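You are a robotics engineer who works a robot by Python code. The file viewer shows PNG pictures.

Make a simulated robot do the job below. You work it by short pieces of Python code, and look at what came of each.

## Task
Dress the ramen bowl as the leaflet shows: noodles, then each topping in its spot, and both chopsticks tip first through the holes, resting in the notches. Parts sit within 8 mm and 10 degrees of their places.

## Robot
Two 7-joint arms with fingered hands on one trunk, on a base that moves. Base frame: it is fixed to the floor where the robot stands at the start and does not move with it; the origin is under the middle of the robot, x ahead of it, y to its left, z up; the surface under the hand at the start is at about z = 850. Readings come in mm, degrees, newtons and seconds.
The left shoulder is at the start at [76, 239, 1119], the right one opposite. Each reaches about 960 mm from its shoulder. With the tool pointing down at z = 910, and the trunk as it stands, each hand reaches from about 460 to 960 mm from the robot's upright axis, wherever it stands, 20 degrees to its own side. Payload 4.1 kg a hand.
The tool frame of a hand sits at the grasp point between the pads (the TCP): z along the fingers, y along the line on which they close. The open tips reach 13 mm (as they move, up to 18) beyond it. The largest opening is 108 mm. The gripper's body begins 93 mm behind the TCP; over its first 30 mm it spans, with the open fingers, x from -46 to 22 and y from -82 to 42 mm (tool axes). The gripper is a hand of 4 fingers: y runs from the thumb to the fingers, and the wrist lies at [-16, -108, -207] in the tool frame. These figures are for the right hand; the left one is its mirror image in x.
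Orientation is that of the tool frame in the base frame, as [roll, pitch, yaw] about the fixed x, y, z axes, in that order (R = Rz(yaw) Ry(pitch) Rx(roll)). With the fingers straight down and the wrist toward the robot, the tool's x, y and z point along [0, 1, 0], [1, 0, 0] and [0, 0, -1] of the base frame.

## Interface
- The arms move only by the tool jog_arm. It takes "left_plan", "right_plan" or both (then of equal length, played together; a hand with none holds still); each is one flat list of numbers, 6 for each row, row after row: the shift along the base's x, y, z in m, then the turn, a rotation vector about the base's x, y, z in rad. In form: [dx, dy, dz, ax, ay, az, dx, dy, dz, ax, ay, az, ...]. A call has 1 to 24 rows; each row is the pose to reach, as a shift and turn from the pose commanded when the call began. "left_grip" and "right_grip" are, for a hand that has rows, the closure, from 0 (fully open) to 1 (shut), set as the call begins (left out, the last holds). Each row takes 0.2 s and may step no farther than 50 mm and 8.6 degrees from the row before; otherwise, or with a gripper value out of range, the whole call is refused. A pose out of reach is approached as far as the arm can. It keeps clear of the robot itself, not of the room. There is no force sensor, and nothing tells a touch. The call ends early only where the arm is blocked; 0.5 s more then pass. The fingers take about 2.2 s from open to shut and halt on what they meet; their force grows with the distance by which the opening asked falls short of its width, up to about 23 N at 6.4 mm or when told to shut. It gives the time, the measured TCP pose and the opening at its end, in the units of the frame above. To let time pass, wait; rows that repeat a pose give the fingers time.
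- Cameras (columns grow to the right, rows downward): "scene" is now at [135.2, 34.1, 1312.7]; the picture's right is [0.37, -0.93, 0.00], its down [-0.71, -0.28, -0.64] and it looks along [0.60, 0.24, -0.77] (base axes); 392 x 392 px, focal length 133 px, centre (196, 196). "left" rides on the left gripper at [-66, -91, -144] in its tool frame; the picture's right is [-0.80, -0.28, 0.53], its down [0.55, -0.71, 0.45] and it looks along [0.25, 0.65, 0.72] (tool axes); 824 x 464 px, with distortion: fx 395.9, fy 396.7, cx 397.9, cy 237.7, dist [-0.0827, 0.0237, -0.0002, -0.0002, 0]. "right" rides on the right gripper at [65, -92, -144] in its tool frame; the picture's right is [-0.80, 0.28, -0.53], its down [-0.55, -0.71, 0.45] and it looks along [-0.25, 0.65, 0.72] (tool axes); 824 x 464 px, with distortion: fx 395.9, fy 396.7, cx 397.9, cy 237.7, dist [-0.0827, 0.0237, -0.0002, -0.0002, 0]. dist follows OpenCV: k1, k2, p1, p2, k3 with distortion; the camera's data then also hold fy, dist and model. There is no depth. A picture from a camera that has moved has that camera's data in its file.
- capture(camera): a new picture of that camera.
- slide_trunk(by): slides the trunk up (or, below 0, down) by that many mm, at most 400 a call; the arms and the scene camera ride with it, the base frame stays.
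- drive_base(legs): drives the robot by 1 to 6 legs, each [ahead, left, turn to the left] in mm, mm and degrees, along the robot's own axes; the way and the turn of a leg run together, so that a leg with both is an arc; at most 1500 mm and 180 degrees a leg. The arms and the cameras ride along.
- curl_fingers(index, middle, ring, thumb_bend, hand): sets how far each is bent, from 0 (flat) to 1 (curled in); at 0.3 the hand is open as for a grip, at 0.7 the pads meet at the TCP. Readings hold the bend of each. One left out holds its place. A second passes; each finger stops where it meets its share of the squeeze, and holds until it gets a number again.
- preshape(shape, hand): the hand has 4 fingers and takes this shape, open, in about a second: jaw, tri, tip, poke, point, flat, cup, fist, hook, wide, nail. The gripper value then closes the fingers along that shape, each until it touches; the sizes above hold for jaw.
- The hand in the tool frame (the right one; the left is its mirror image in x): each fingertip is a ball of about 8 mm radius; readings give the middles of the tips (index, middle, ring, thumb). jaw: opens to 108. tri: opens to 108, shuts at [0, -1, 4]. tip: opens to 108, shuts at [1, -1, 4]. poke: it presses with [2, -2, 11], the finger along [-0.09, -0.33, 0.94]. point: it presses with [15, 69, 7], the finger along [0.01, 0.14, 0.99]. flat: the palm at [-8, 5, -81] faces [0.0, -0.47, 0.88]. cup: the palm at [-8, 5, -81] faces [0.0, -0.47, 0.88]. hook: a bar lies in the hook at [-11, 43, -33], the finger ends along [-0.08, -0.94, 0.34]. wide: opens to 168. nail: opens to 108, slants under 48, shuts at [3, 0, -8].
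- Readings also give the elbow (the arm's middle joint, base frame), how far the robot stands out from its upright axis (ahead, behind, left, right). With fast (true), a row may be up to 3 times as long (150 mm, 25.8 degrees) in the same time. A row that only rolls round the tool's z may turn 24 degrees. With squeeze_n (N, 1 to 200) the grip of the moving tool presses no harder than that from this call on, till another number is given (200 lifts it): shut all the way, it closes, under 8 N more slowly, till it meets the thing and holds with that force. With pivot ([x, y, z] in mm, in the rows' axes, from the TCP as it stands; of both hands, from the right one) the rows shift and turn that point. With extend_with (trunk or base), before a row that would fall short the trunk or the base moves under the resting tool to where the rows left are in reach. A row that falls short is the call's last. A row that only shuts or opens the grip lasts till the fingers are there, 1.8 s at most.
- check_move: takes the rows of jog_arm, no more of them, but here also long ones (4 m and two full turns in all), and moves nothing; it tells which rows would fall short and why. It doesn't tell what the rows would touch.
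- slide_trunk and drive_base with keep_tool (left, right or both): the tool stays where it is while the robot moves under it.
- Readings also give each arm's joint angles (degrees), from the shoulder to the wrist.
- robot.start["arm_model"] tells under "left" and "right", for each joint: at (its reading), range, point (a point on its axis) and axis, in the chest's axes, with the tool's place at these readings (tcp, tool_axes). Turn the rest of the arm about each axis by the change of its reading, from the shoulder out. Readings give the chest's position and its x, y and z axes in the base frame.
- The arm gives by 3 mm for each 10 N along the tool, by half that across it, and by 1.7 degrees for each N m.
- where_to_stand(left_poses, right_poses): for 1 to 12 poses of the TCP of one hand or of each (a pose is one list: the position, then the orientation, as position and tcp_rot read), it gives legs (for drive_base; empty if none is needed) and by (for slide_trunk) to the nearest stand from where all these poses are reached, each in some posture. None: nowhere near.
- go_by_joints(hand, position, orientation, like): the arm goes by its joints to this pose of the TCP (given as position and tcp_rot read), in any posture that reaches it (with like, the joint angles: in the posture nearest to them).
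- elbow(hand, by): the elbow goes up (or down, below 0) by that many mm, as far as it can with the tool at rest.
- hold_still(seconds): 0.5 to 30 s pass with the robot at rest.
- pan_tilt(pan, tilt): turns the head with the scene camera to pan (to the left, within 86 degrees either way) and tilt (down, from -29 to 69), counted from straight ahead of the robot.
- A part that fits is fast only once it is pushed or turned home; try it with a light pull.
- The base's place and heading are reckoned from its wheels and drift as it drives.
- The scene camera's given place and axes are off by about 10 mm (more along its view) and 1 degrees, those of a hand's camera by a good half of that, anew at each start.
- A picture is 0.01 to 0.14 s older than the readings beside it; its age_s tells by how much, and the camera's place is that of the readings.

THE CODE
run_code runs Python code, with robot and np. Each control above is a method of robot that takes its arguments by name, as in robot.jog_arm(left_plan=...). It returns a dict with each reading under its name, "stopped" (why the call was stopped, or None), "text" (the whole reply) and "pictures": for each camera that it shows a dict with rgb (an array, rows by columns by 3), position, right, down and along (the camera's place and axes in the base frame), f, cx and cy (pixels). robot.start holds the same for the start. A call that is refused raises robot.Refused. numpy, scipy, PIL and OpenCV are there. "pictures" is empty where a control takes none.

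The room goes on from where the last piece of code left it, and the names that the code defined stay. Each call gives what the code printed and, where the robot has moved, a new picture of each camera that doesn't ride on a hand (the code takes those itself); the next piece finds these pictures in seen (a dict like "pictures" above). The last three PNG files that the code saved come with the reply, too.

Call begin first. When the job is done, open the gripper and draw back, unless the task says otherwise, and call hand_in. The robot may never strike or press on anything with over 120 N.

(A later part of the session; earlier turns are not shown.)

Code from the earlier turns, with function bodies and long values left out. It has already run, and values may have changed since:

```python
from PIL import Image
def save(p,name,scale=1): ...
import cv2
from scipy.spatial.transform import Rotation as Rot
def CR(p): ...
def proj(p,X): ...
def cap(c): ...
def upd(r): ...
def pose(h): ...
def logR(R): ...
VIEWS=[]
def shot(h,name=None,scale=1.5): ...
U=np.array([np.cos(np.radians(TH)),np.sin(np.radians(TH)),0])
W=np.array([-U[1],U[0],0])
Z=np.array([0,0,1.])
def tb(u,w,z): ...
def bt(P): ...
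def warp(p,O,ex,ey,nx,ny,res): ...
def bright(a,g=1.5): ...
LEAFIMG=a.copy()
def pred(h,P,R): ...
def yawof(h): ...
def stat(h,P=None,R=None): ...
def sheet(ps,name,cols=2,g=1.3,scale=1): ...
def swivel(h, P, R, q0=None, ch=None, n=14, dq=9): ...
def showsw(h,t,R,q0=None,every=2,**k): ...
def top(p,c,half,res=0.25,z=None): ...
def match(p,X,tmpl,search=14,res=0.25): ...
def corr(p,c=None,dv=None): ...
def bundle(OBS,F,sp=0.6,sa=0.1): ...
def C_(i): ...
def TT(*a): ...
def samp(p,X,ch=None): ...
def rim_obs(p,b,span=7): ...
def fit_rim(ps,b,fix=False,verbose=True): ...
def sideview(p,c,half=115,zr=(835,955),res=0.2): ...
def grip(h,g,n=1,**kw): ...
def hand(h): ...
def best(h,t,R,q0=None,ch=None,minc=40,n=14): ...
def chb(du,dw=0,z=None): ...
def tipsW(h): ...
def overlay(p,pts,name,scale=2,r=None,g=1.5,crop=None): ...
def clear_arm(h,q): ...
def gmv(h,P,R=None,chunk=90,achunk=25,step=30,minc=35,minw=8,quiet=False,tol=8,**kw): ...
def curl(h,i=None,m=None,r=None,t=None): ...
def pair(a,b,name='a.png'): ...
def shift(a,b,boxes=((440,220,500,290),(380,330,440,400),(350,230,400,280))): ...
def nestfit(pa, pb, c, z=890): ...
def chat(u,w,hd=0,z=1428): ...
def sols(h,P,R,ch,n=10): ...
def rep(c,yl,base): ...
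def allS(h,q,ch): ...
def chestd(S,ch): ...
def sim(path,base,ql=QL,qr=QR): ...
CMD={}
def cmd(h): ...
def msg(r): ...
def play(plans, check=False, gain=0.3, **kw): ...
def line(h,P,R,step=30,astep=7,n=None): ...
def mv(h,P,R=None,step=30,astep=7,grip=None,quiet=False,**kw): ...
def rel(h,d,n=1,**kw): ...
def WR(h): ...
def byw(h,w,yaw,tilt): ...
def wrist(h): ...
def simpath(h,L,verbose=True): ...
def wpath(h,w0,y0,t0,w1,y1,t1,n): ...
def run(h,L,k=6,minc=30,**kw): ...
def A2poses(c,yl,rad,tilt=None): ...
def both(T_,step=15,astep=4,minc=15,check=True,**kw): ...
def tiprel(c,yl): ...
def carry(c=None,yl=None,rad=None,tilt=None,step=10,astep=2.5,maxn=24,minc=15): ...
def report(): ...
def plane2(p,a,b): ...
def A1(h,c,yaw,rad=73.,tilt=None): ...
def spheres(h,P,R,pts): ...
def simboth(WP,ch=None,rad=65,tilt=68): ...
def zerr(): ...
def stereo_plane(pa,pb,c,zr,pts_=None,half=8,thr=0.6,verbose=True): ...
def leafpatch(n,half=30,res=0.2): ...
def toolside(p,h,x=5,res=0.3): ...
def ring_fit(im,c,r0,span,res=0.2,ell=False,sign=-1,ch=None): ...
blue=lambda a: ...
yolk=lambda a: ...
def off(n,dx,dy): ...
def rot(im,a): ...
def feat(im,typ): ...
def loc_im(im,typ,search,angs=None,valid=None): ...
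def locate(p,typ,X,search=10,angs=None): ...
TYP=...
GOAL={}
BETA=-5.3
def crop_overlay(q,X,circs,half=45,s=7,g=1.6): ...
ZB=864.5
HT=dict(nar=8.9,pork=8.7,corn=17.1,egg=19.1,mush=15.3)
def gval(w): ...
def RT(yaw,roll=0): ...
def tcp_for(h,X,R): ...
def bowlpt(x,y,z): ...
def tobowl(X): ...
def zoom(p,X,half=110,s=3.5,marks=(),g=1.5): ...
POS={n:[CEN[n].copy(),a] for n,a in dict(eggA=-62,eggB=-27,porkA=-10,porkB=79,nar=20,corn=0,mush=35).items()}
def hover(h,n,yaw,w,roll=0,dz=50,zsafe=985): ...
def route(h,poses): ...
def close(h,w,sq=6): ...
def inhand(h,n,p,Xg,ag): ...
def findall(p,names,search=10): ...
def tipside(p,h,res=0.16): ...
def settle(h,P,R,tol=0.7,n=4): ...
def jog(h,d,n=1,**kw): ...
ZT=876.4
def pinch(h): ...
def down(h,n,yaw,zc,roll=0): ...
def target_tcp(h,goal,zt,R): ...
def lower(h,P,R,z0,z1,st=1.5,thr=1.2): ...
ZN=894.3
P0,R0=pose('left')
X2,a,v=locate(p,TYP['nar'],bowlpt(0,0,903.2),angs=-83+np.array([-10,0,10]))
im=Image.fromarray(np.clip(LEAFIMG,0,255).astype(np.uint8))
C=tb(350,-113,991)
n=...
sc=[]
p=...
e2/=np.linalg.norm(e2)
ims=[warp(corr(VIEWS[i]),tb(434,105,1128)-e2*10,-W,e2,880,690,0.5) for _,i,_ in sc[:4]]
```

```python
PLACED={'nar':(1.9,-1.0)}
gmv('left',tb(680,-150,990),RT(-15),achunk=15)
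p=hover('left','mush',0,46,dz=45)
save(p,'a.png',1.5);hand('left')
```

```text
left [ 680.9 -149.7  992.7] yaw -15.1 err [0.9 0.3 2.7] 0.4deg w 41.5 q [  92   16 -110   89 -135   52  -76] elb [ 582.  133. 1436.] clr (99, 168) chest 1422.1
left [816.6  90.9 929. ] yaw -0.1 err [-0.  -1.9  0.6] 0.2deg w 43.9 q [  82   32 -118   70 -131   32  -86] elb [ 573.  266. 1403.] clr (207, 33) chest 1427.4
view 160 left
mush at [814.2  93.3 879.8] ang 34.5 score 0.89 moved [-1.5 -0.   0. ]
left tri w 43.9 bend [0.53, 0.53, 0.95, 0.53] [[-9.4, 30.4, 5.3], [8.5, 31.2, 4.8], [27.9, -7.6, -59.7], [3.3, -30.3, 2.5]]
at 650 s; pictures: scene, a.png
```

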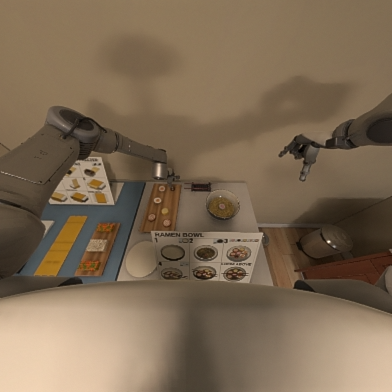

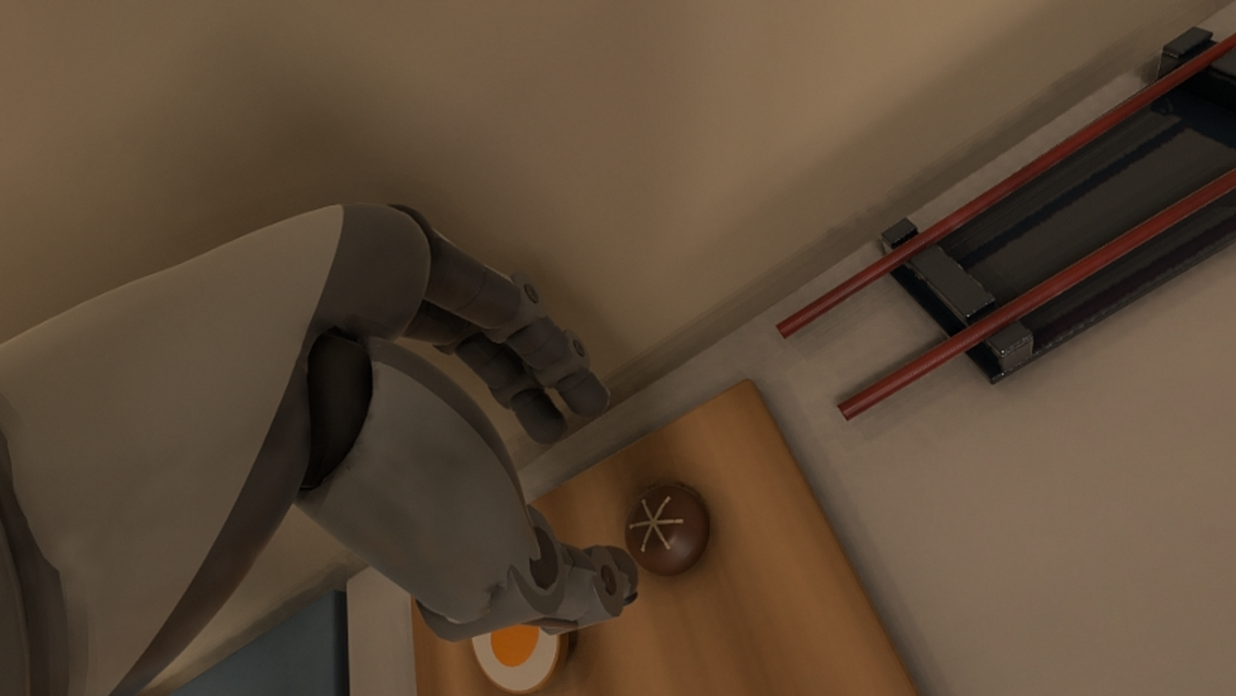

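```python
down('left','mush',0,ZT-3.6+0.2)
pa=shot('left')
close('left',35,sq=2)
pb=shot('left')
X=POS['mush'][0]
print(locate(pb,TYP['mush'],X,angs=34.5+np.array([-10,0,10])),bt(X))
sheet([zoom(pa,X),zoom(pb,X)],'a.png',g=1)
```

```text
left [815.1  91.9 878.7] yaw -0.1 err [-0.1 -0.8  2.1] 0.3deg w 43.9 q [  76   28 -117   62 -133   29  -86] elb [ 567.  248. 1357.] clr (188, 33) chest 1427.4
tips rel [[-9.4, 31.1, 9.1], [7.4, 31.9, 10.2], [1.9, -29.4, 11.9]]
view 161 left
left tri w 28.1 bend [0.6, 0.6, 0.97, 0.58] [[-8.6, 19.7, 4.8], [9.2, 21.0, 4.2], [27.1, -7.4, -62.4], [0.5, -23.3, 3.0]]
view 162 left
(array([742. , 349.1, 879.8]), np.float64(35.5), 0.807861864566803) [814.2  93.3 879.8]
at 656 s; pictures: scene, a.png
```

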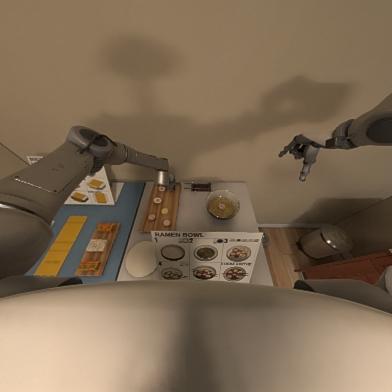

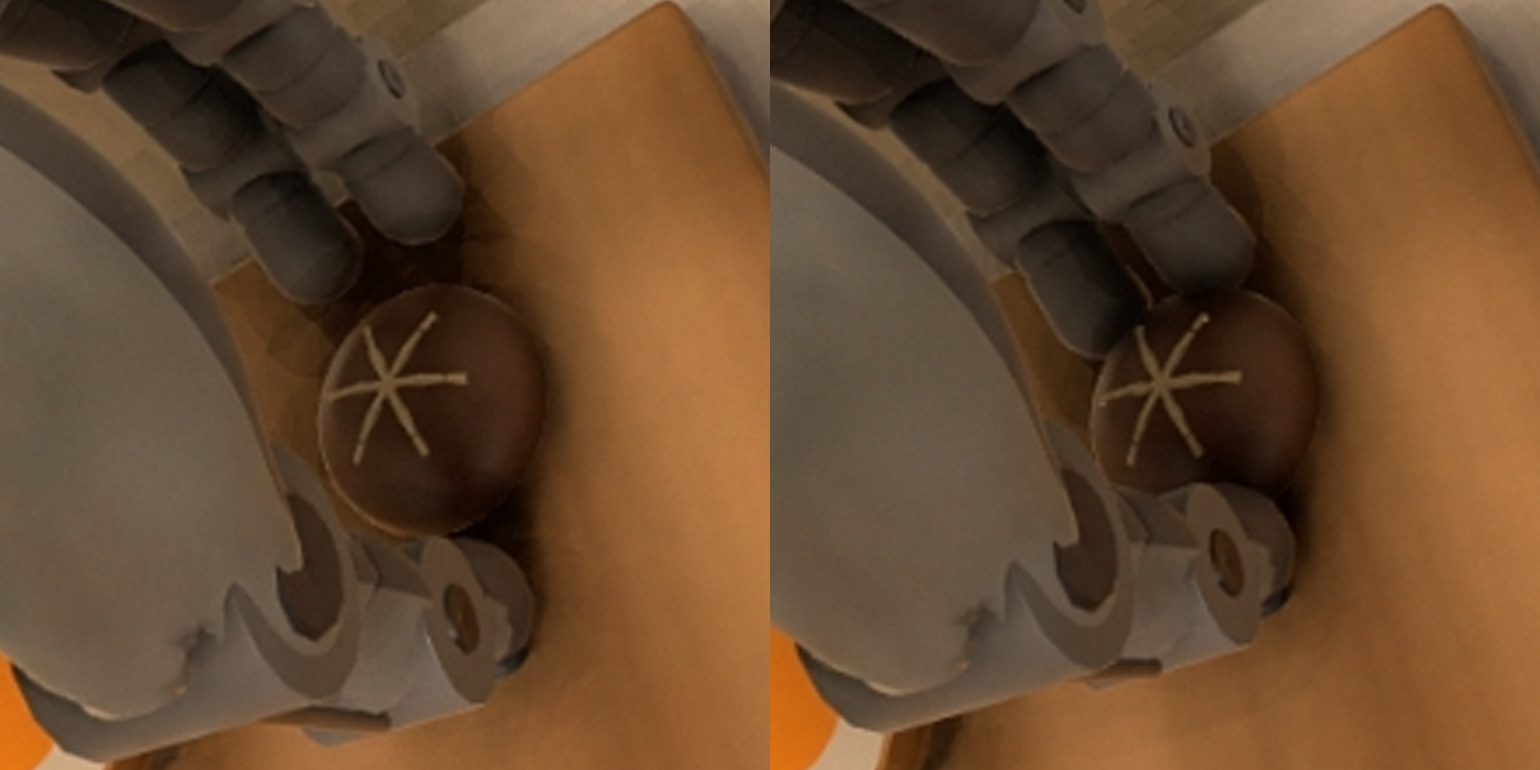

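```python
grip('left',gval(42),n=3)
jog('left',-Z*3,2);stat('left')
print(np.round((tipsW('left')[[0,1,3]]-np.r_[X[:2],ZB])@np.c_[W,U,Z],1).tolist())
close('left',33,sq=2);stat('left')
z0=pose('left')[0][2]
pb=shot('left');rl,a,v=inhand('left','mush',pb,X,34.5)
CMD.clear();P0,R=pose('left')
mv('left',P0+Z*12,R,step=4)
pc=shot('left');rl2,a2,v=inhand('left','mush',pc,pose('left')[0]+pose('left')[1]@rl,a);hand('left')
sheet([zoom(pb,X),zoom(pc,X+Z*12)],'a.png',g=1)
```

```text
left [815.6  91.9 878.3] yaw 0.2  w 41.8 q [  76   28 -117   62 -134   30  -86] elb [ 568.  250. 1356.] clr (186, 34) chest 1428.5
[[-10.3, 30.8, 9.0], [8.3, 28.9, 9.6], [-0.2, -27.7, 10.9]]
left tri w 28.7 bend [0.6, 0.6, 0.97, 0.59] [[-8.9, 21.1, 3.8], [9.3, 21.2, 4.2], [26.5, -8.0, -63.3], [1.0, -23.1, 3.2]]
left [816.5  91.3 877.5] yaw 0.1  w 28.7 q [  76   28 -117   62 -134   29  -86] elb [ 562.  247. 1357.] clr (186, 34) chest 1428.4
view 163 left
in hand [ 1.1 -1.1 -2.3] ang 37.5 score 0.81
left [814.9  93.4 885.8] yaw 0.2 err [-1.6  2.  -3.7] 0.1deg w 26.3 q [  77   29 -117   64 -134   30  -86] elb [ 567.  250. 1362.] clr (191, 34) chest 1427.4
view 164 left
in hand [-1.6  0.1 -2.3] ang 36.5 score 0.85
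left tri w 26.3 bend [0.6, 0.61, 0.98, 0.59] [[-9.1, 19.7, 4.9], [9.3, 21.2, 4.2], [27.7, -7.3, -63.9], [1.9, -24.2, 3.0]]
at 662 s; pictures: scene, a.png
```

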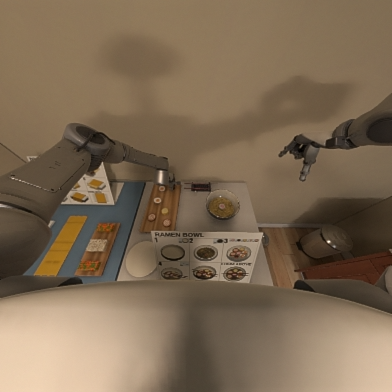

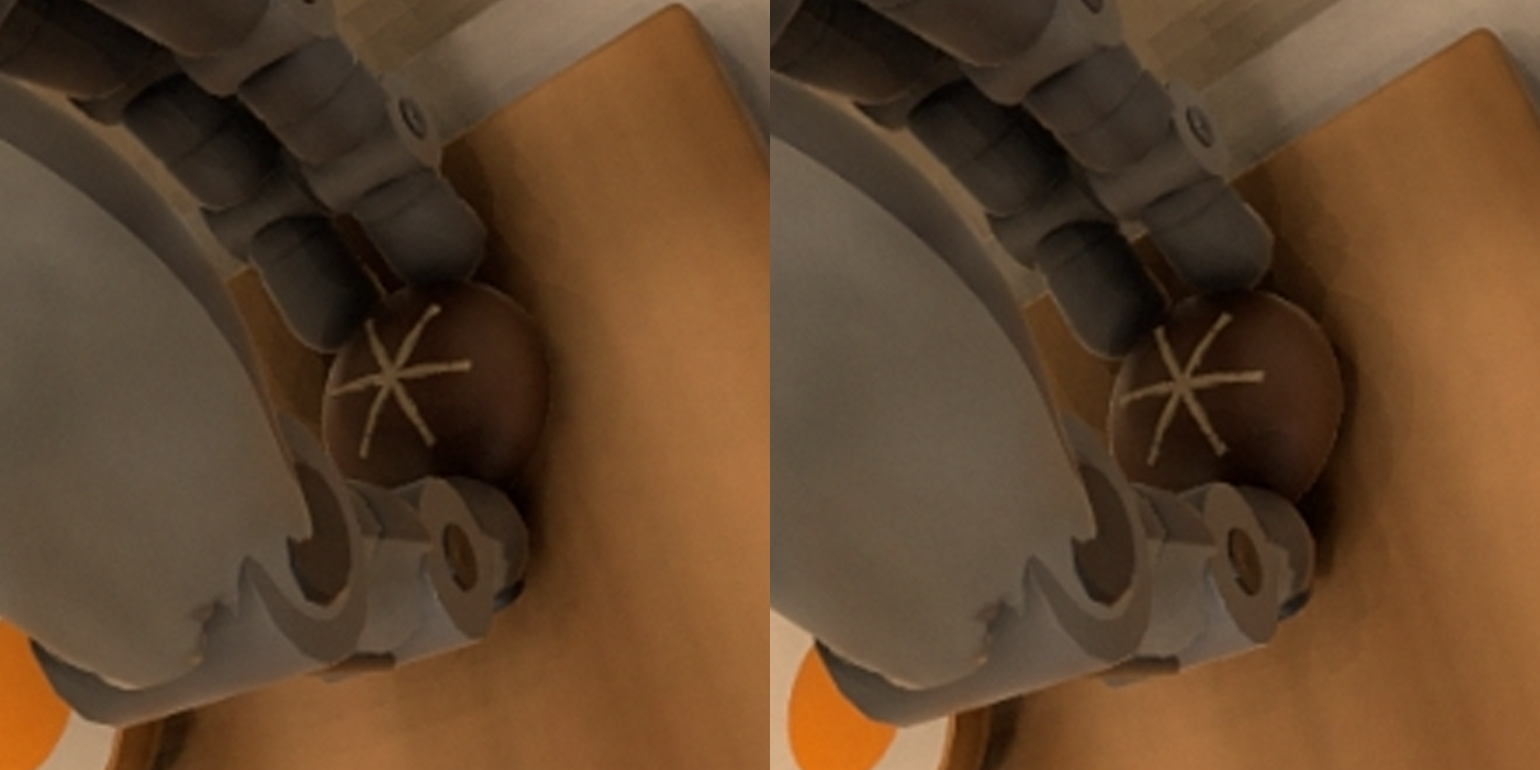

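```python
upd(robot.hold_still(seconds=5))
pd=shot('left');rl3,a3,v=inhand('left','mush',pd,pose('left')[0]+pose('left')[1]@rl,a);hand('left')
sheet([zoom(pc,X+Z*12),zoom(pd,X+Z*12)],'a.png',g=1)
```

```text
view 165 left
in hand [-1.9 -0.2 -2.3] ang 36.5 score 0.85
left tri w 26.2 bend [0.6, 0.61, 0.98, 0.59] [[-9.1, 19.7, 4.9], [8.8, 20.0, 3.6], [27.7, -7.3, -63.9], [1.9, -24.2, 3.0]]
at 667 s; pictures: scene, a.png
```

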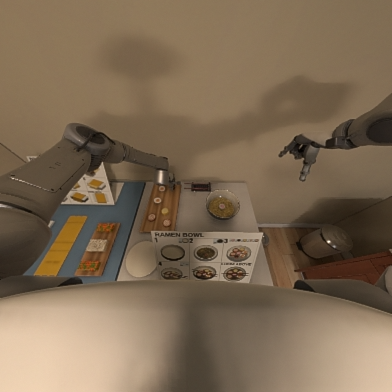

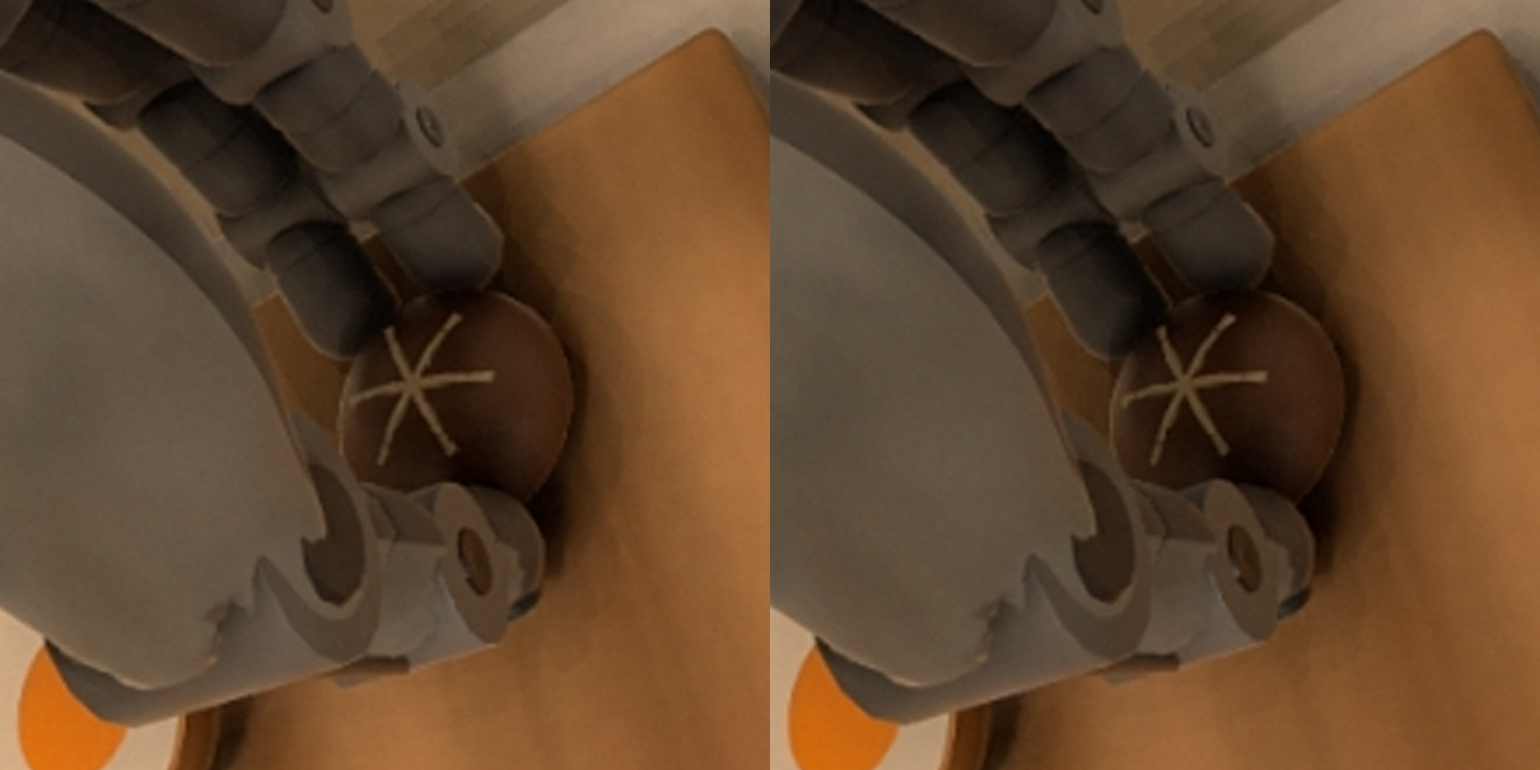

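```python
gmv('left',tb(790,70,915),R,step=12)
pe=shot('left');rl4,a4,v=inhand('left','mush',pe,pose('left')[0]+pose('left')[1]@rl3,a);hand('left')
if v>0.7 and np.linalg.norm(rl4-rl3)<2:
    HELD=dict(n='mush',rl=rl4,da=a4-yawof('left'))
    yp=GOAL['mush'][2]+BETA-60-HELD['da'];print('yp',yp)
    gmv('left',tb(700,-40,975),RT(-25),step=20,achunk=15)
    Pt=target_tcp('left',GOAL['mush'],ZN+HT['mush'],RT(yp));print(bt(Pt))
    gmv('left',np.r_[Pt[:2],975],RT(yp),step=20,achunk=15)
    pf=shot('left','a.png');inhand('left','mush',pf,pose('left')[0]+pose('left')[1]@rl4,HELD['da']+yp);hand('left')
else: save(pe,'a.png',1.5)
```

```text
left [789.7  70.6 913.2] yaw 0.1 err [-0.3  0.6 -1.8] 0.1deg w 26.4 q [  80   31 -116   74 -138   37  -79] elb [ 570.  255. 1388.] clr (182, 59) chest 1426.3
view 166 left
in hand [-1.  -3.2 -2.3] ang 36.5 score 0.81
left tri w 26.4 bend [0.6, 0.6, 0.98, 0.59] [[-9.1, 19.7, 4.9], [9.1, 20.4, 5.5], [27.7, -7.3, -63.9], [1.9, -24.2, 3.0]]
at 668 s; pictures: scene, a.png
```

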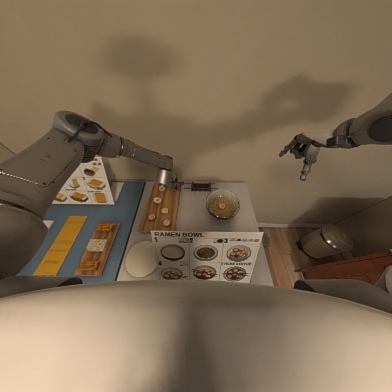

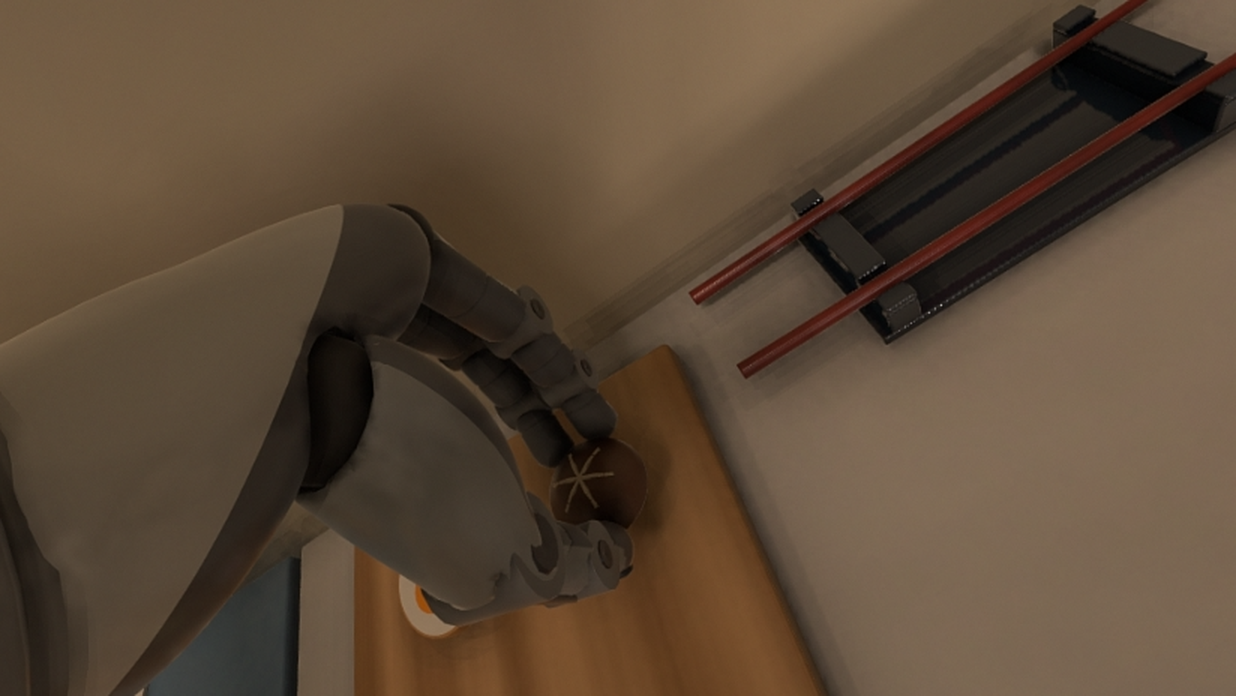

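```python
def crop(p,x0=330,y0=240,w=130,h=150,s=4.5,g=1.7): return cv2.resize(bright(p['rgb'][y0:y0+h,x0:x0+w],g),None,fx=s,fy=s,interpolation=cv2.INTER_CUBIC)
upd(robot.hold_still(seconds=2))
pf=shot('left');inhand('left','mush',pf,pose('left')[0]+pose('left')[1]@rl3,a);hand('left')
sheet([crop(q) for q in (pb,pc,pd,pe,pf)],'a.png',cols=3,g=1)
```

```text
view 167 left
in hand [-1.3 -3.5 -2.3] ang 36.5 score 0.81
left tri w 25.2 bend [0.6, 0.6, 0.98, 0.6] [[-9.1, 19.7, 4.9], [9.1, 20.4, 5.5], [27.7, -7.3, -63.9], [1.1, -23.3, 2.6]]
at 670 s; pictures: scene, a.png
```

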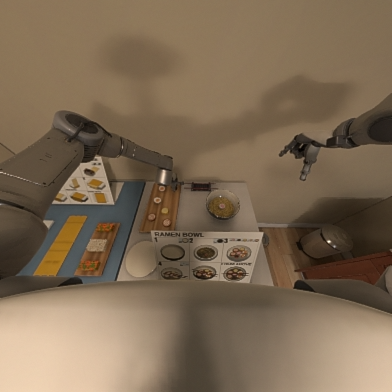

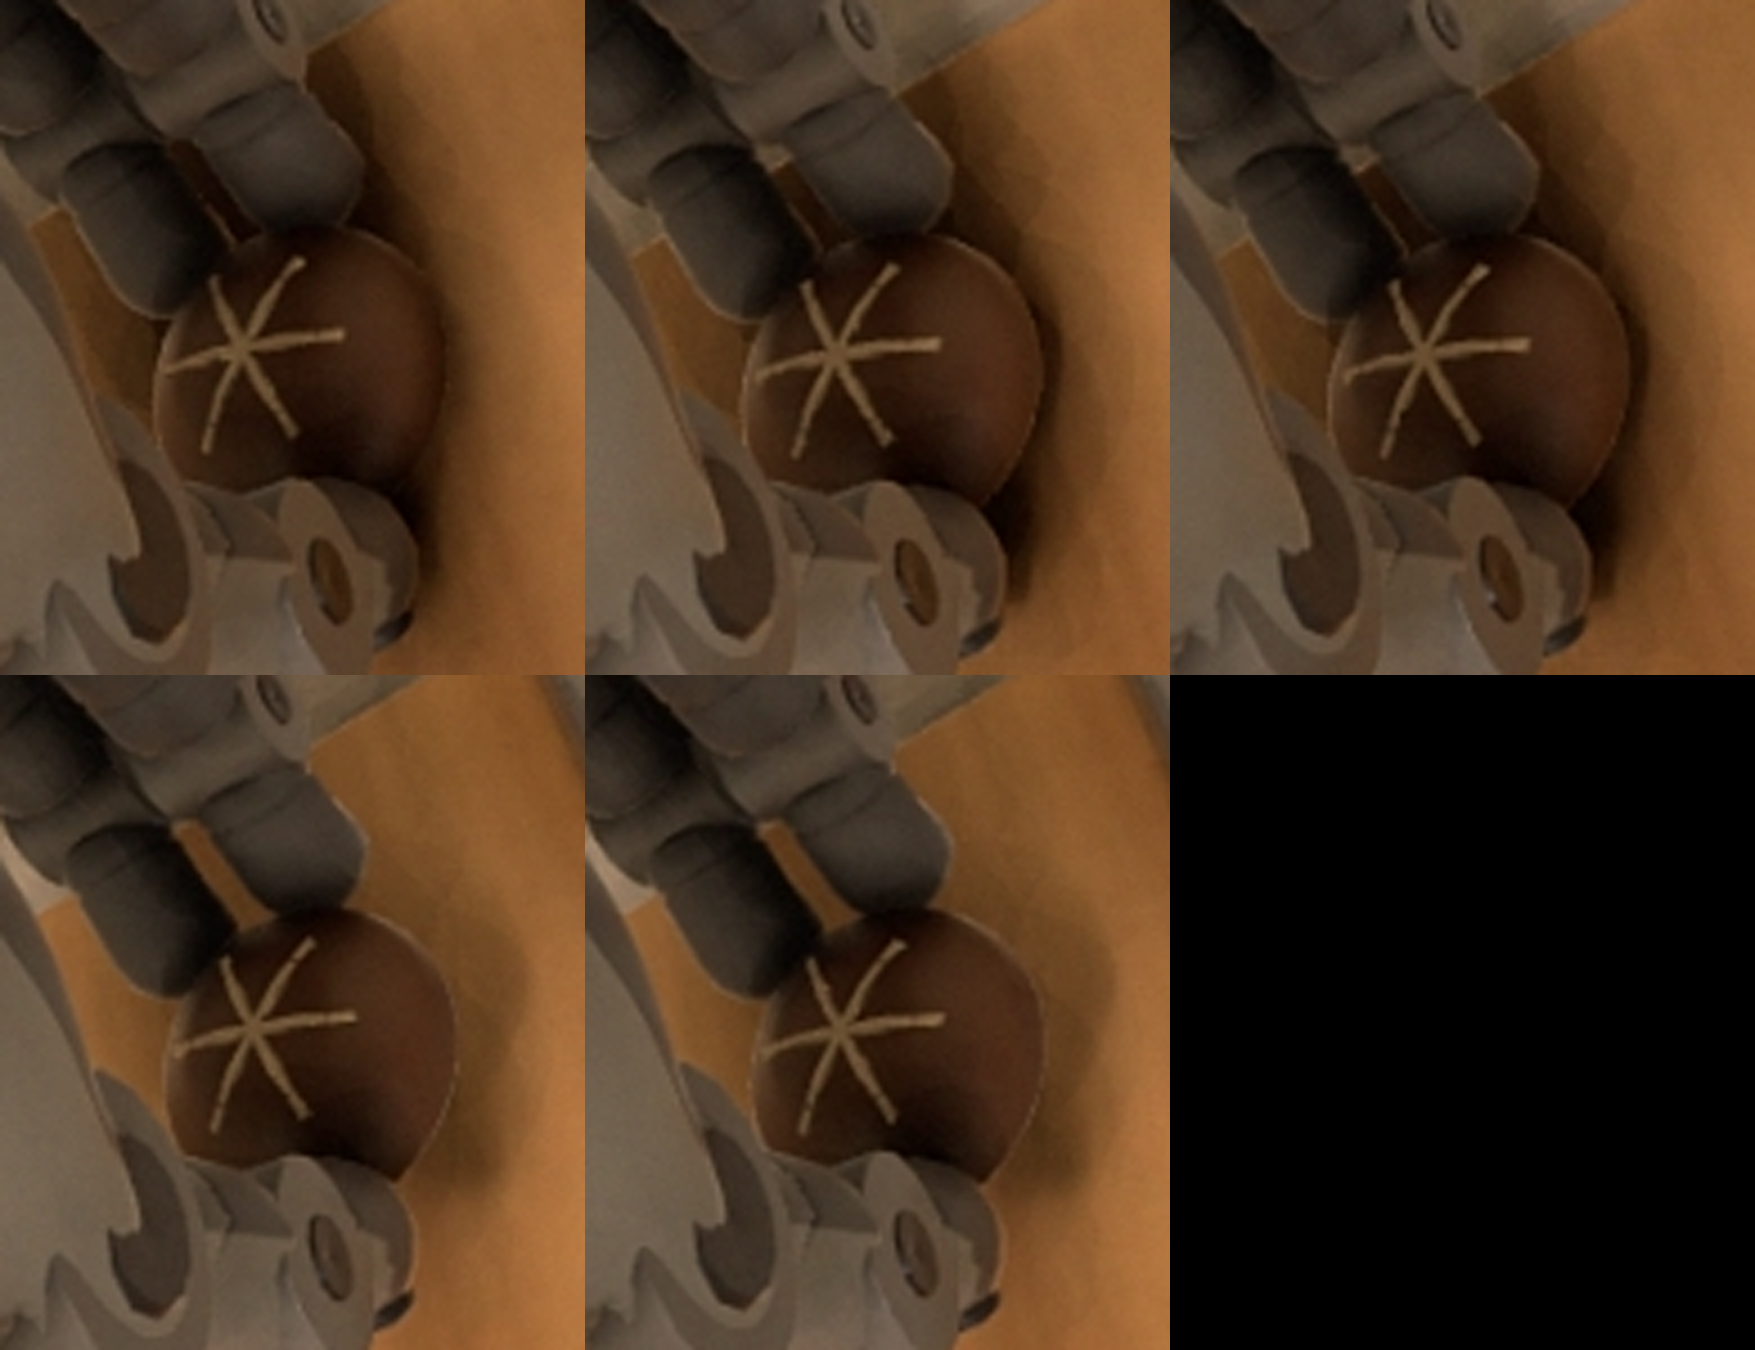

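```python
for q in VIEWS[147:]:
    if q['cam']=='left':
        Rc=np.c_[q['right'],q['down'],q['along']]
        print(q['id'],q['R'].T@(np.array(q['position'])-q['tcp']),np.round(np.degrees(logR((q['R'].T@Rc)@(VIEWS[147]['R'].T@np.c_[VIEWS[147]['right'],VIEWS[147]['down'],VIEWS[147]['along']]).T)),2).tolist(),q.get('age_s'))
```

```text
147 [ -65.9  -91.3 -145.7] [0.0, 0.0, 0.0] 0.044
148 [ -66.7  -92.  -145.5] [-0.01, 0.19, 0.09] 0.029
149 [ -65.2  -93.5 -144.9] [-0.09, 0.09, 0.28] 0.025
150 [ -66.9  -90.7 -144.9] [-0.09, 0.05, 0.04] 0.043
151 [ -65.8  -90.1 -144.1] [0.16, 0.13, 0.01] 0.039
152 [ -65.6  -89.9 -144.5] [0.07, 0.1, -0.05] 0.042
153 [ -65.9  -91.9 -144. ] [0.06, -0.08, 0.03] 0.034
154 [ -65.6  -90.9 -143.7] [0.04, 0.24, 0.17] 0.028
155 [ -64.1  -93.4 -141.7] [0.06, 0.15, 0.15] 0.026
156 [ -65.9  -90.7 -144.5] [-0.01, 0.11, 0.08] 0.031
157 [ -65.6  -91.3 -144.3] [0.08, 0.12, 0.06] 0.053
158 [ -65.4  -92.3 -145.5] [0.05, -0.04, 0.1] 0.04
159 [ -66.2  -90.7 -145.3] [0.05, -0.07, 0.25] 0.025
160 [ -64.5  -92.6 -144.8] [-0.01, -0.01, 0.08] 0.033
161 [ -66.4  -91.5 -143.7] [0.11, 0.24, 0.04] 0.051
162 [ -66.4  -91.3 -143.9] [0.19, 0.2, -0.05] 0.028
163 [ -65.1  -92.9 -143.2] [-0.14, 0.05, 0.06] 0.047
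164 [ -68.3  -91.4 -145.1] [0.04, 0.21, 0.17] 0.027
165 [ -68.2  -91.5 -145.3] [0.05, 0.12, 0.11] 0.044
166 [ -66.7  -93.4 -143.9] [0.07, 0.14, 0.02] 0.04
167 [ -66.8  -93.6 -143.8] [0.03, 0.14, 0.06] 0.033
at 670 s; pictures: none, as the robot has not moved
```

```python
MOUNT={}
for h in ('left','right'):
    L=[q for q in VIEWS if q['cam']==h and 'tcp' in q]
    o=np.array([q['R'].T@(np.array(q['position'])-q['tcp']) for q in L]);Rm=Rot.from_matrix(np.array([q['R'].T@CR(q) for q in L])).mean().as_matrix()
    MOUNT[h]=(np.median(o,0),Rm);print(h,len(L),np.median(o,0),o.std(0))
def tp(p):
    o,Rm=MOUNT[p['cam']];R=CR(p)@Rm.T;return np.array(p['position'])-R@o,R
r=robot.capture(camera='left');print([k for k in r.keys()])
print(bt(pose('left')[0]));upd(r);print(bt(pose('left')[0]),bt(tp(pf)[0]))
def inhand(h,n,p,Xg,ag):
    Xn,a,v=locate(p,TYP[n],Xg,search=8,angs=ag+np.array([-10,0,10]))
    P,R=tp(p);rl=R.T@(Xn-P);print('in hand',rl,'ang',a,'score %.2f'%v);return rl,a,v
rl,a,v=inhand('left','mush',pb,X,36)
for q in (pc,pd,pe,pf): rl4,a4,v=inhand('left','mush',q,tp(q)[0]+tp(q)[1]@rl,36)
```

```text
left 102 [ -65.6  -91.6 -144.5] [0.9 1.  0.9]
right 64 [  65.3  -91.4 -144.9] [0.8 1.7 1. ]
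['stopped', 'text', 'taken', 'pictures']
[790.   70.8 913.3]
[790.   70.8 913.3] [788.   69.9 912.7]
in hand [ 0.6 -0.1 -3.4] ang 37.0 score 0.81
in hand [-0.  -1.3 -3.4] ang 36.0 score 0.83
in hand [-0.6 -1.6 -3.4] ang 36.0 score 0.85
in hand [-0.3 -1.3 -3.4] ang 36.0 score 0.80
in hand [-0.6 -1.9 -3.4] ang 37.0 score 0.81
at 670 s; pictures: none, as the robot has not moved
```

```python
def tpose(h):
    p=cap(h);p['cam']=h;return tp(p)
def fine(h,P,R,tol=0.35,n=4,atol=0.25,gain=0.85,ax=(1,1,1)):
    for i in range(n+1):
        p,Rm=tpose(h);e=(P-p)*np.array(ax);rv=logR(R@Rm.T)
        if i==n or (np.abs(e).max()<tol and np.degrees(np.linalg.norm(rv))<atol):break
        r=upd(robot.jog_arm(**{h+'_plan':list(e*gain/1000)+list(rv*gain)}));msg(r)
    CMD[h]=(P.copy(),R.copy());print('fine',i,bt(p-P),'%.2fdeg'%np.degrees(np.linalg.norm(rv)));return p-P
HELD=dict(n='mush',rl=np.array([-0.3,-1.2,-2.7]),da=36.5-yawof('left'))
yp=GOAL['mush'][2]+BETA-60-HELD['da'];print('yp',yp)
gmv('left',tb(700,-40,975),RT(-25),step=20,achunk=15)
R=RT(yp);Pt=target_tcp('left',GOAL['mush'],ZN+HT['mush'],R);print(bt(Pt))
gmv('left',np.r_[Pt[:2],975],R,step=20,achunk=15)
pf=shot('left','a.png');inhand('left','mush',pf,tp(pf)[0]+tp(pf)[1]@HELD['rl'],HELD['da']+yp);hand('left')
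```

```text
yp -67.69997349823208
left [699.6 -40.7 972.6] yaw -24.9 err [-0.4 -0.7 -2.4] 0.1deg w 27.1 q [  88   29 -115   94 -145   38  -83] elb [ 579.  229. 1445.] clr (120, 147) chest 1430.2
[ 609.1 -228.3  906.9]
left [ 610.6 -228.4  974.6] yaw -67.6 err [ 1.4 -0.1 -0.4] 0.2deg w 26.5 q [  99    7 -121   83 -135   13 -105] elb [ 567.   67. 1461.] clr (48, 247) chest 1428.3
view 168 left
in hand [-0.9 -1.4 -2.7] ang -31.30000000000001 score 0.91
left tri w 26.5 bend [0.6, 0.61, 0.98, 0.59] [[-9.1, 19.7, 4.9], [9.7, 20.2, 3.6], [27.7, -7.3, -63.9], [1.4, -24.1, 2.9]]
at 677 s; pictures: scene, a.png
```

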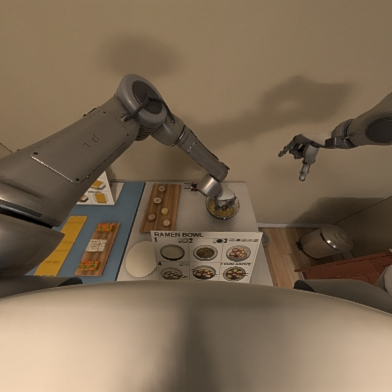

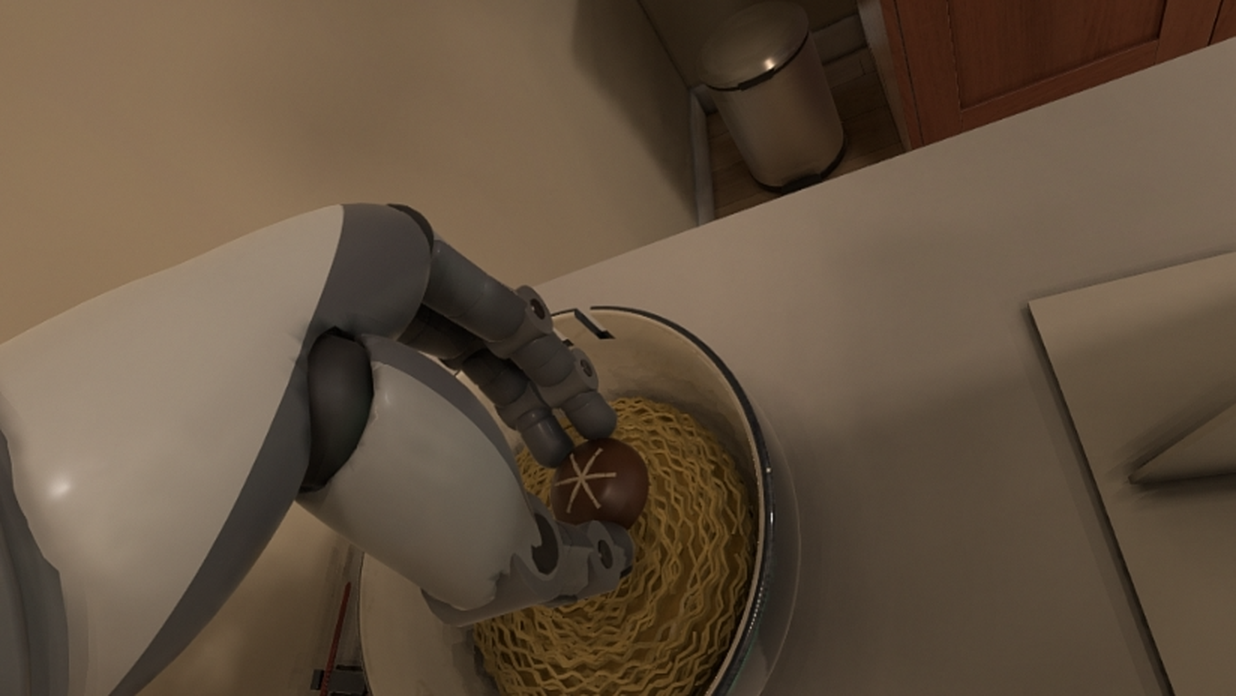

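```python
gmv('left',np.r_[Pt[:2],925],R,step=12,chunk=26)
fine('left',np.r_[Pt[:2],920],R)
p=shot('left','a.png');rl,a,v=inhand('left','mush',p,tp(p)[0]+tp(p)[1]@HELD['rl'],HELD['da']+yp);stat('left')
print(tobowl(tp(p)[0]+tp(p)[1]@rl),a-BETA)
```

```text
left [ 609.3 -227.7  925. ] yaw -67.6 err [0.1 0.7 0. ] 0.2deg w 26.7 q [  91    5 -121   76 -135   13 -110] elb [ 564.   74. 1408.] clr (63, 247) chest 1430.8
fine 4 [-0.3  0.5  0.9] 0.33deg
view 169 left
in hand [-0.7 -1.  -2.7] ang -32.30000000000001 score 0.89
left [ 609.8 -227.6  920.6] yaw -67.9  w 27.7 q [  90    5 -121   76 -136   13 -111] elb [ 566.   70. 1406.] clr (66, 247) chest 1430.9
[  3.9 -49.5] -27.00000000000001
at 682 s; pictures: scene, a.png
```

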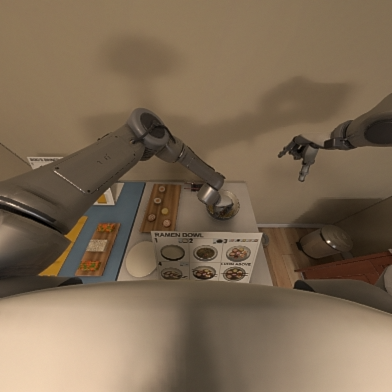

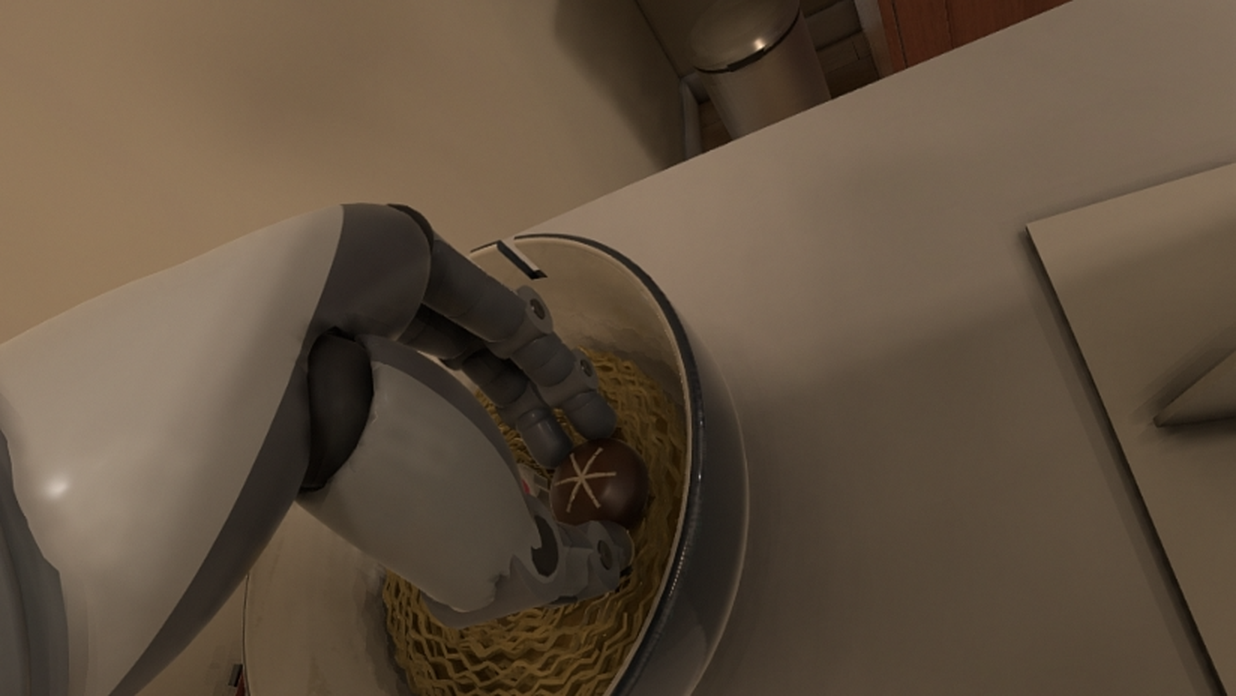

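```python
def lower(h,Pt,R,extra=1.5,steps=(5,2.5)):
    # go down to Pt (+extra), correcting x,y from the camera pose
    p,_=tpose(h);zc=p[2]
    for zt in [Pt[2]+s for s in steps]+[Pt[2]-extra]:
        d=np.r_[(Pt-p)[:2]*0.6,zt-zc]
        jog(h,d,max(1,int(np.ceil(abs(d[2])/3))));zc=zt;p,Rm=tpose(h)
        print('  cmd %.1f meas %.1f'%(zc,p[2]),bt(p-Pt)[:2])
        if p[2]-zc>2.0:break
    CMD.pop(h,None);return p
def letgo(h,w,up=28):
    grip(h,gval(w),n=2);upd(robot.hold_still(seconds=0.5));hand(h)
    jog(h,Z*up,int(up/5));CMD.pop(h,None)
lower('left',Pt,R)
p=shot('left','a.png');rl,a,v=inhand('left','mush',p,tp(p)[0]+tp(p)[1]@HELD['rl'],HELD['da']+yp);stat('left')
print(tobowl(tp(p)[0]+tp(p)[1]@rl),a-BETA)
```

```text
cmd 911.9 meas 911.4 [ 0.5 -0.2]
  cmd 909.4 meas 908.6 [-0.7  0.5]
  cmd 905.4 meas 906.6 [-0.3 -1. ]
view 170 left
in hand [-0.  -1.1 -2.7] ang -31.30000000000001 score 0.89
left [ 609.2 -229.7  906.7] yaw -67.9  w 26.9 q [  88    3 -122   73 -137   12 -111] elb [ 564.   67. 1389.] clr (73, 246) chest 1430.6
[  5.1 -48.8] -26.00000000000001
at 685 s; pictures: scene, a.png
```

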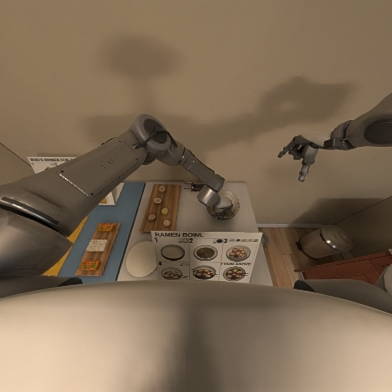

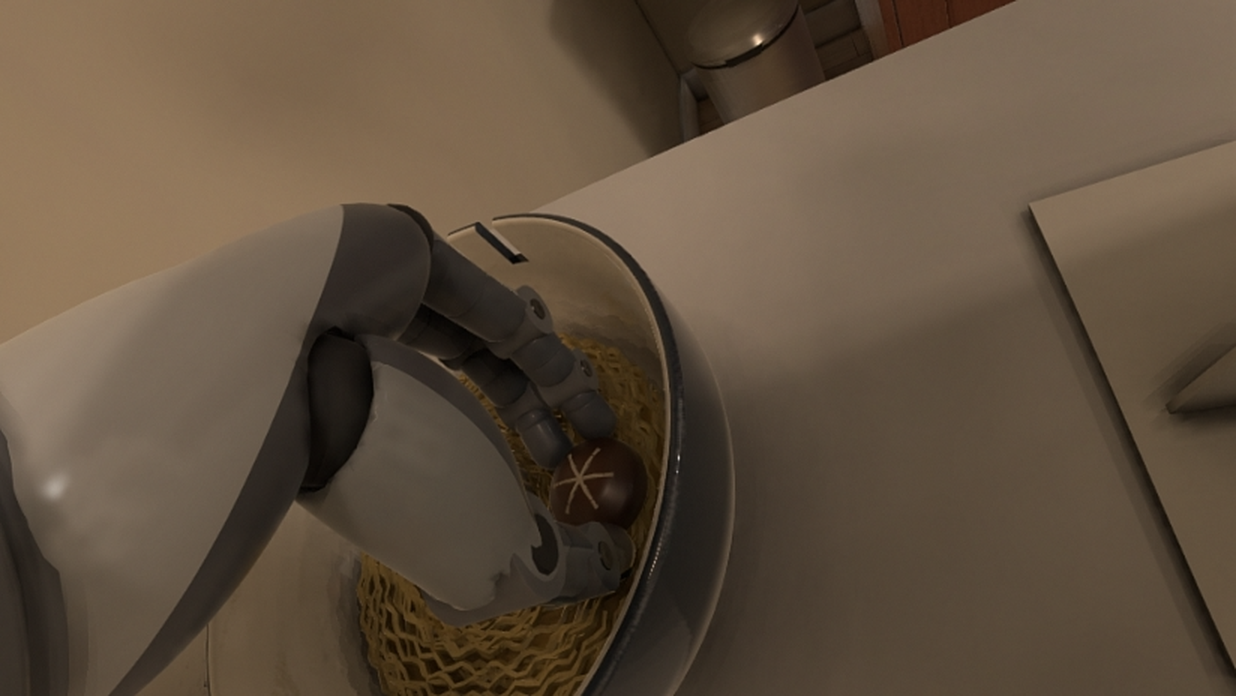

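```python
jog('left',Z*1.0,1)
letgo('left',42)
gmv('left',np.r_[pose('left')[0][:2]+U[:2]*25,985],R,step=15)
p=shot('left')
gmv('left',tb(650,-200,995),RT(-25),achunk=15)
p2=shot('left')
def where(q,n,goal,typ=None):
    typ=TYP.get(n,None) or n.rstrip('FN');X2,a,v=locate(q,typ,bowlpt(goal[0],goal[1],ZN+HT[typ if typ in HT else n]),angs=goal[2]+BETA+np.array([-12,0,12]))
    print(' ',n,tobowl(X2),'err',tobowl(X2)-goal[:2],'ang err %.0f'%((a-BETA-goal[2]+180)%360-180),'score %.2f'%v);return tobowl(X2),a-BETA,v
print(TYP)
for q in (p,p2):
    where(q,'mush',GOAL['mush']);where(q,'nar',GOAL['nar'])
sheet([p,p2],'a.png')
```

```text
left tri w 43.4 bend [0.52, 0.56, 0.97, 0.54] [[-8.8, 30.6, 4.1], [9.0, 27.2, 4.3], [26.8, -8.5, -63.5], [1.5, -30.5, 2.8]]
left [ 635.1 -229.5  982.7] yaw -67.5 err [ 0.3 -0.3 -2.3] 0.3deg w 42.8 q [ 102    4 -126   78 -128    6 -108] elb [ 563.   49. 1476.] clr (74, 221) chest 1429.7
view 171 left
left [ 650.7 -199.4  994.9] yaw -24.9 err [ 0.7  0.6 -0.1] 0.1deg w 42.8 q [  92   11 -108   87 -136   50  -82] elb [ 576.  104. 1436.] clr (74, 196) chest 1429.7
view 172 left
{'eggA': 'egg', 'eggB': 'egg', 'porkA': 'pork', 'porkB': 'pork', 'nar': 'nar', 'corn': 'corn', 'mush': 'mush', 'porkF': 'pork', 'porkN': 'pork', 'eggF': 'egg', 'eggN': 'egg'}
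  mush [  4.3 -48.2] err [0.2 0.6] ang err 2 score 0.93
  nar [ 0.7 -1.1] err [ 0.7 -1.1] ang err -2 score 0.63
  mush [  4.2 -47.3] err [0.2 1.5] ang err 2 score 0.94
  nar [ 0.6 -0.2] err [ 0.6 -0.2] ang err -2 score 0.99
at 694 s; pictures: scene, a.png
```

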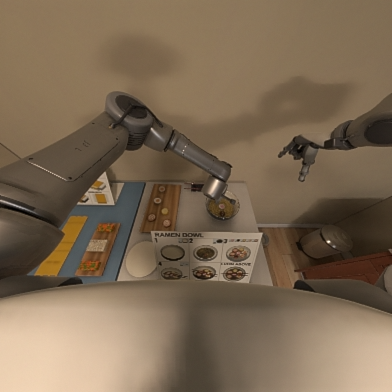

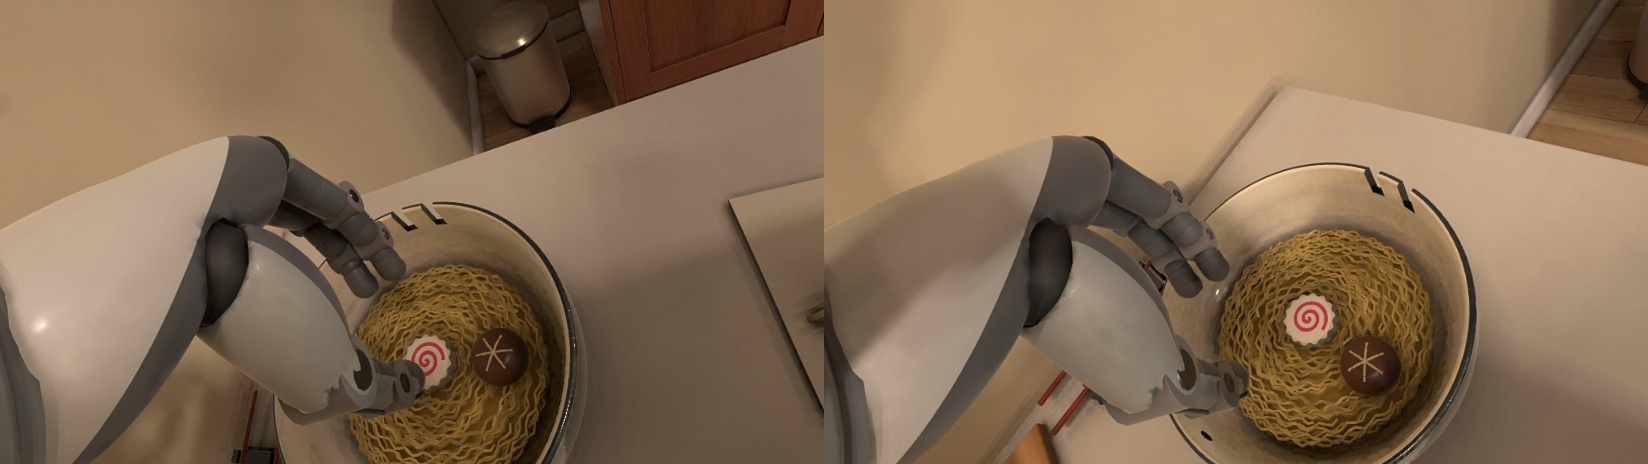

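```python
for n,yaws in (('porkB',(-45,-35,-25,0)),('porkA',(-45,-35,0,45,55,65))):
    for y in yaws:
        R=RT(y);P=tcp_for('left',np.r_[POS[n][0][:2],873],R);q,e,c=pred('left',P,R);print(n,y,np.round(q).astype(int),np.round(e,1),c)
for y in (5,10,15,20,25):
    R=RT(y);P=bowlpt(*GOAL['porkN'][:2],906);q,e,c=pred('left',P,R);print('porkN',y,np.round(q).astype(int),np.round(e,1),c)
```

```text
porkB -45 [  54   54  -97  108 -162   29 -119] 0.0 (36, 289)
porkB -35 [  46   54  -88  110 -164   39 -116] 0.0 (32, 287)
porkB -25 [  34   53  -72  111 -164   48 -120] 0.2 (19, 287)
porkB 0 [  86   16 -143  111 -164   65  -20] 0.2 (-20, 276)
porkA -45 [  59   61 -105  100 -162   13 -118] 0.0 (118, 254)
porkA -35 [  53   63  -96  102 -162   22 -115] 0.0 (102, 253)
porkA 0 [  12   50  -40  108 -164   57 -126] 0.3 (71, 254)
porkA 45 [  67   42 -113  102 -146   76  -34] 0.0 (30, 272)
porkA 55 [  66   41 -109   99 -141   80  -30] 0.0 (36, 277)
porkA 65 [  64   41 -106   96 -136   83  -27] 0.0 (48, 272)
porkN 5 [  78    3 -106   76 -139   69  -63] 0.0 (29, 218)
porkN 10 [  78    2 -105   74 -137   72  -61] 0.0 (28, 219)
porkN 15 [  77    1 -104   72 -136   74  -59] 0.1 (29, 221)
porkN 20 [  76    0 -103   70 -135   77  -56] 0.2 (31, 223)
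porkN 25 [  76   -2 -102   67 -133   79  -54] 0.0 (33, 225)
at 694 s; pictures: none, as the robot has not moved
```

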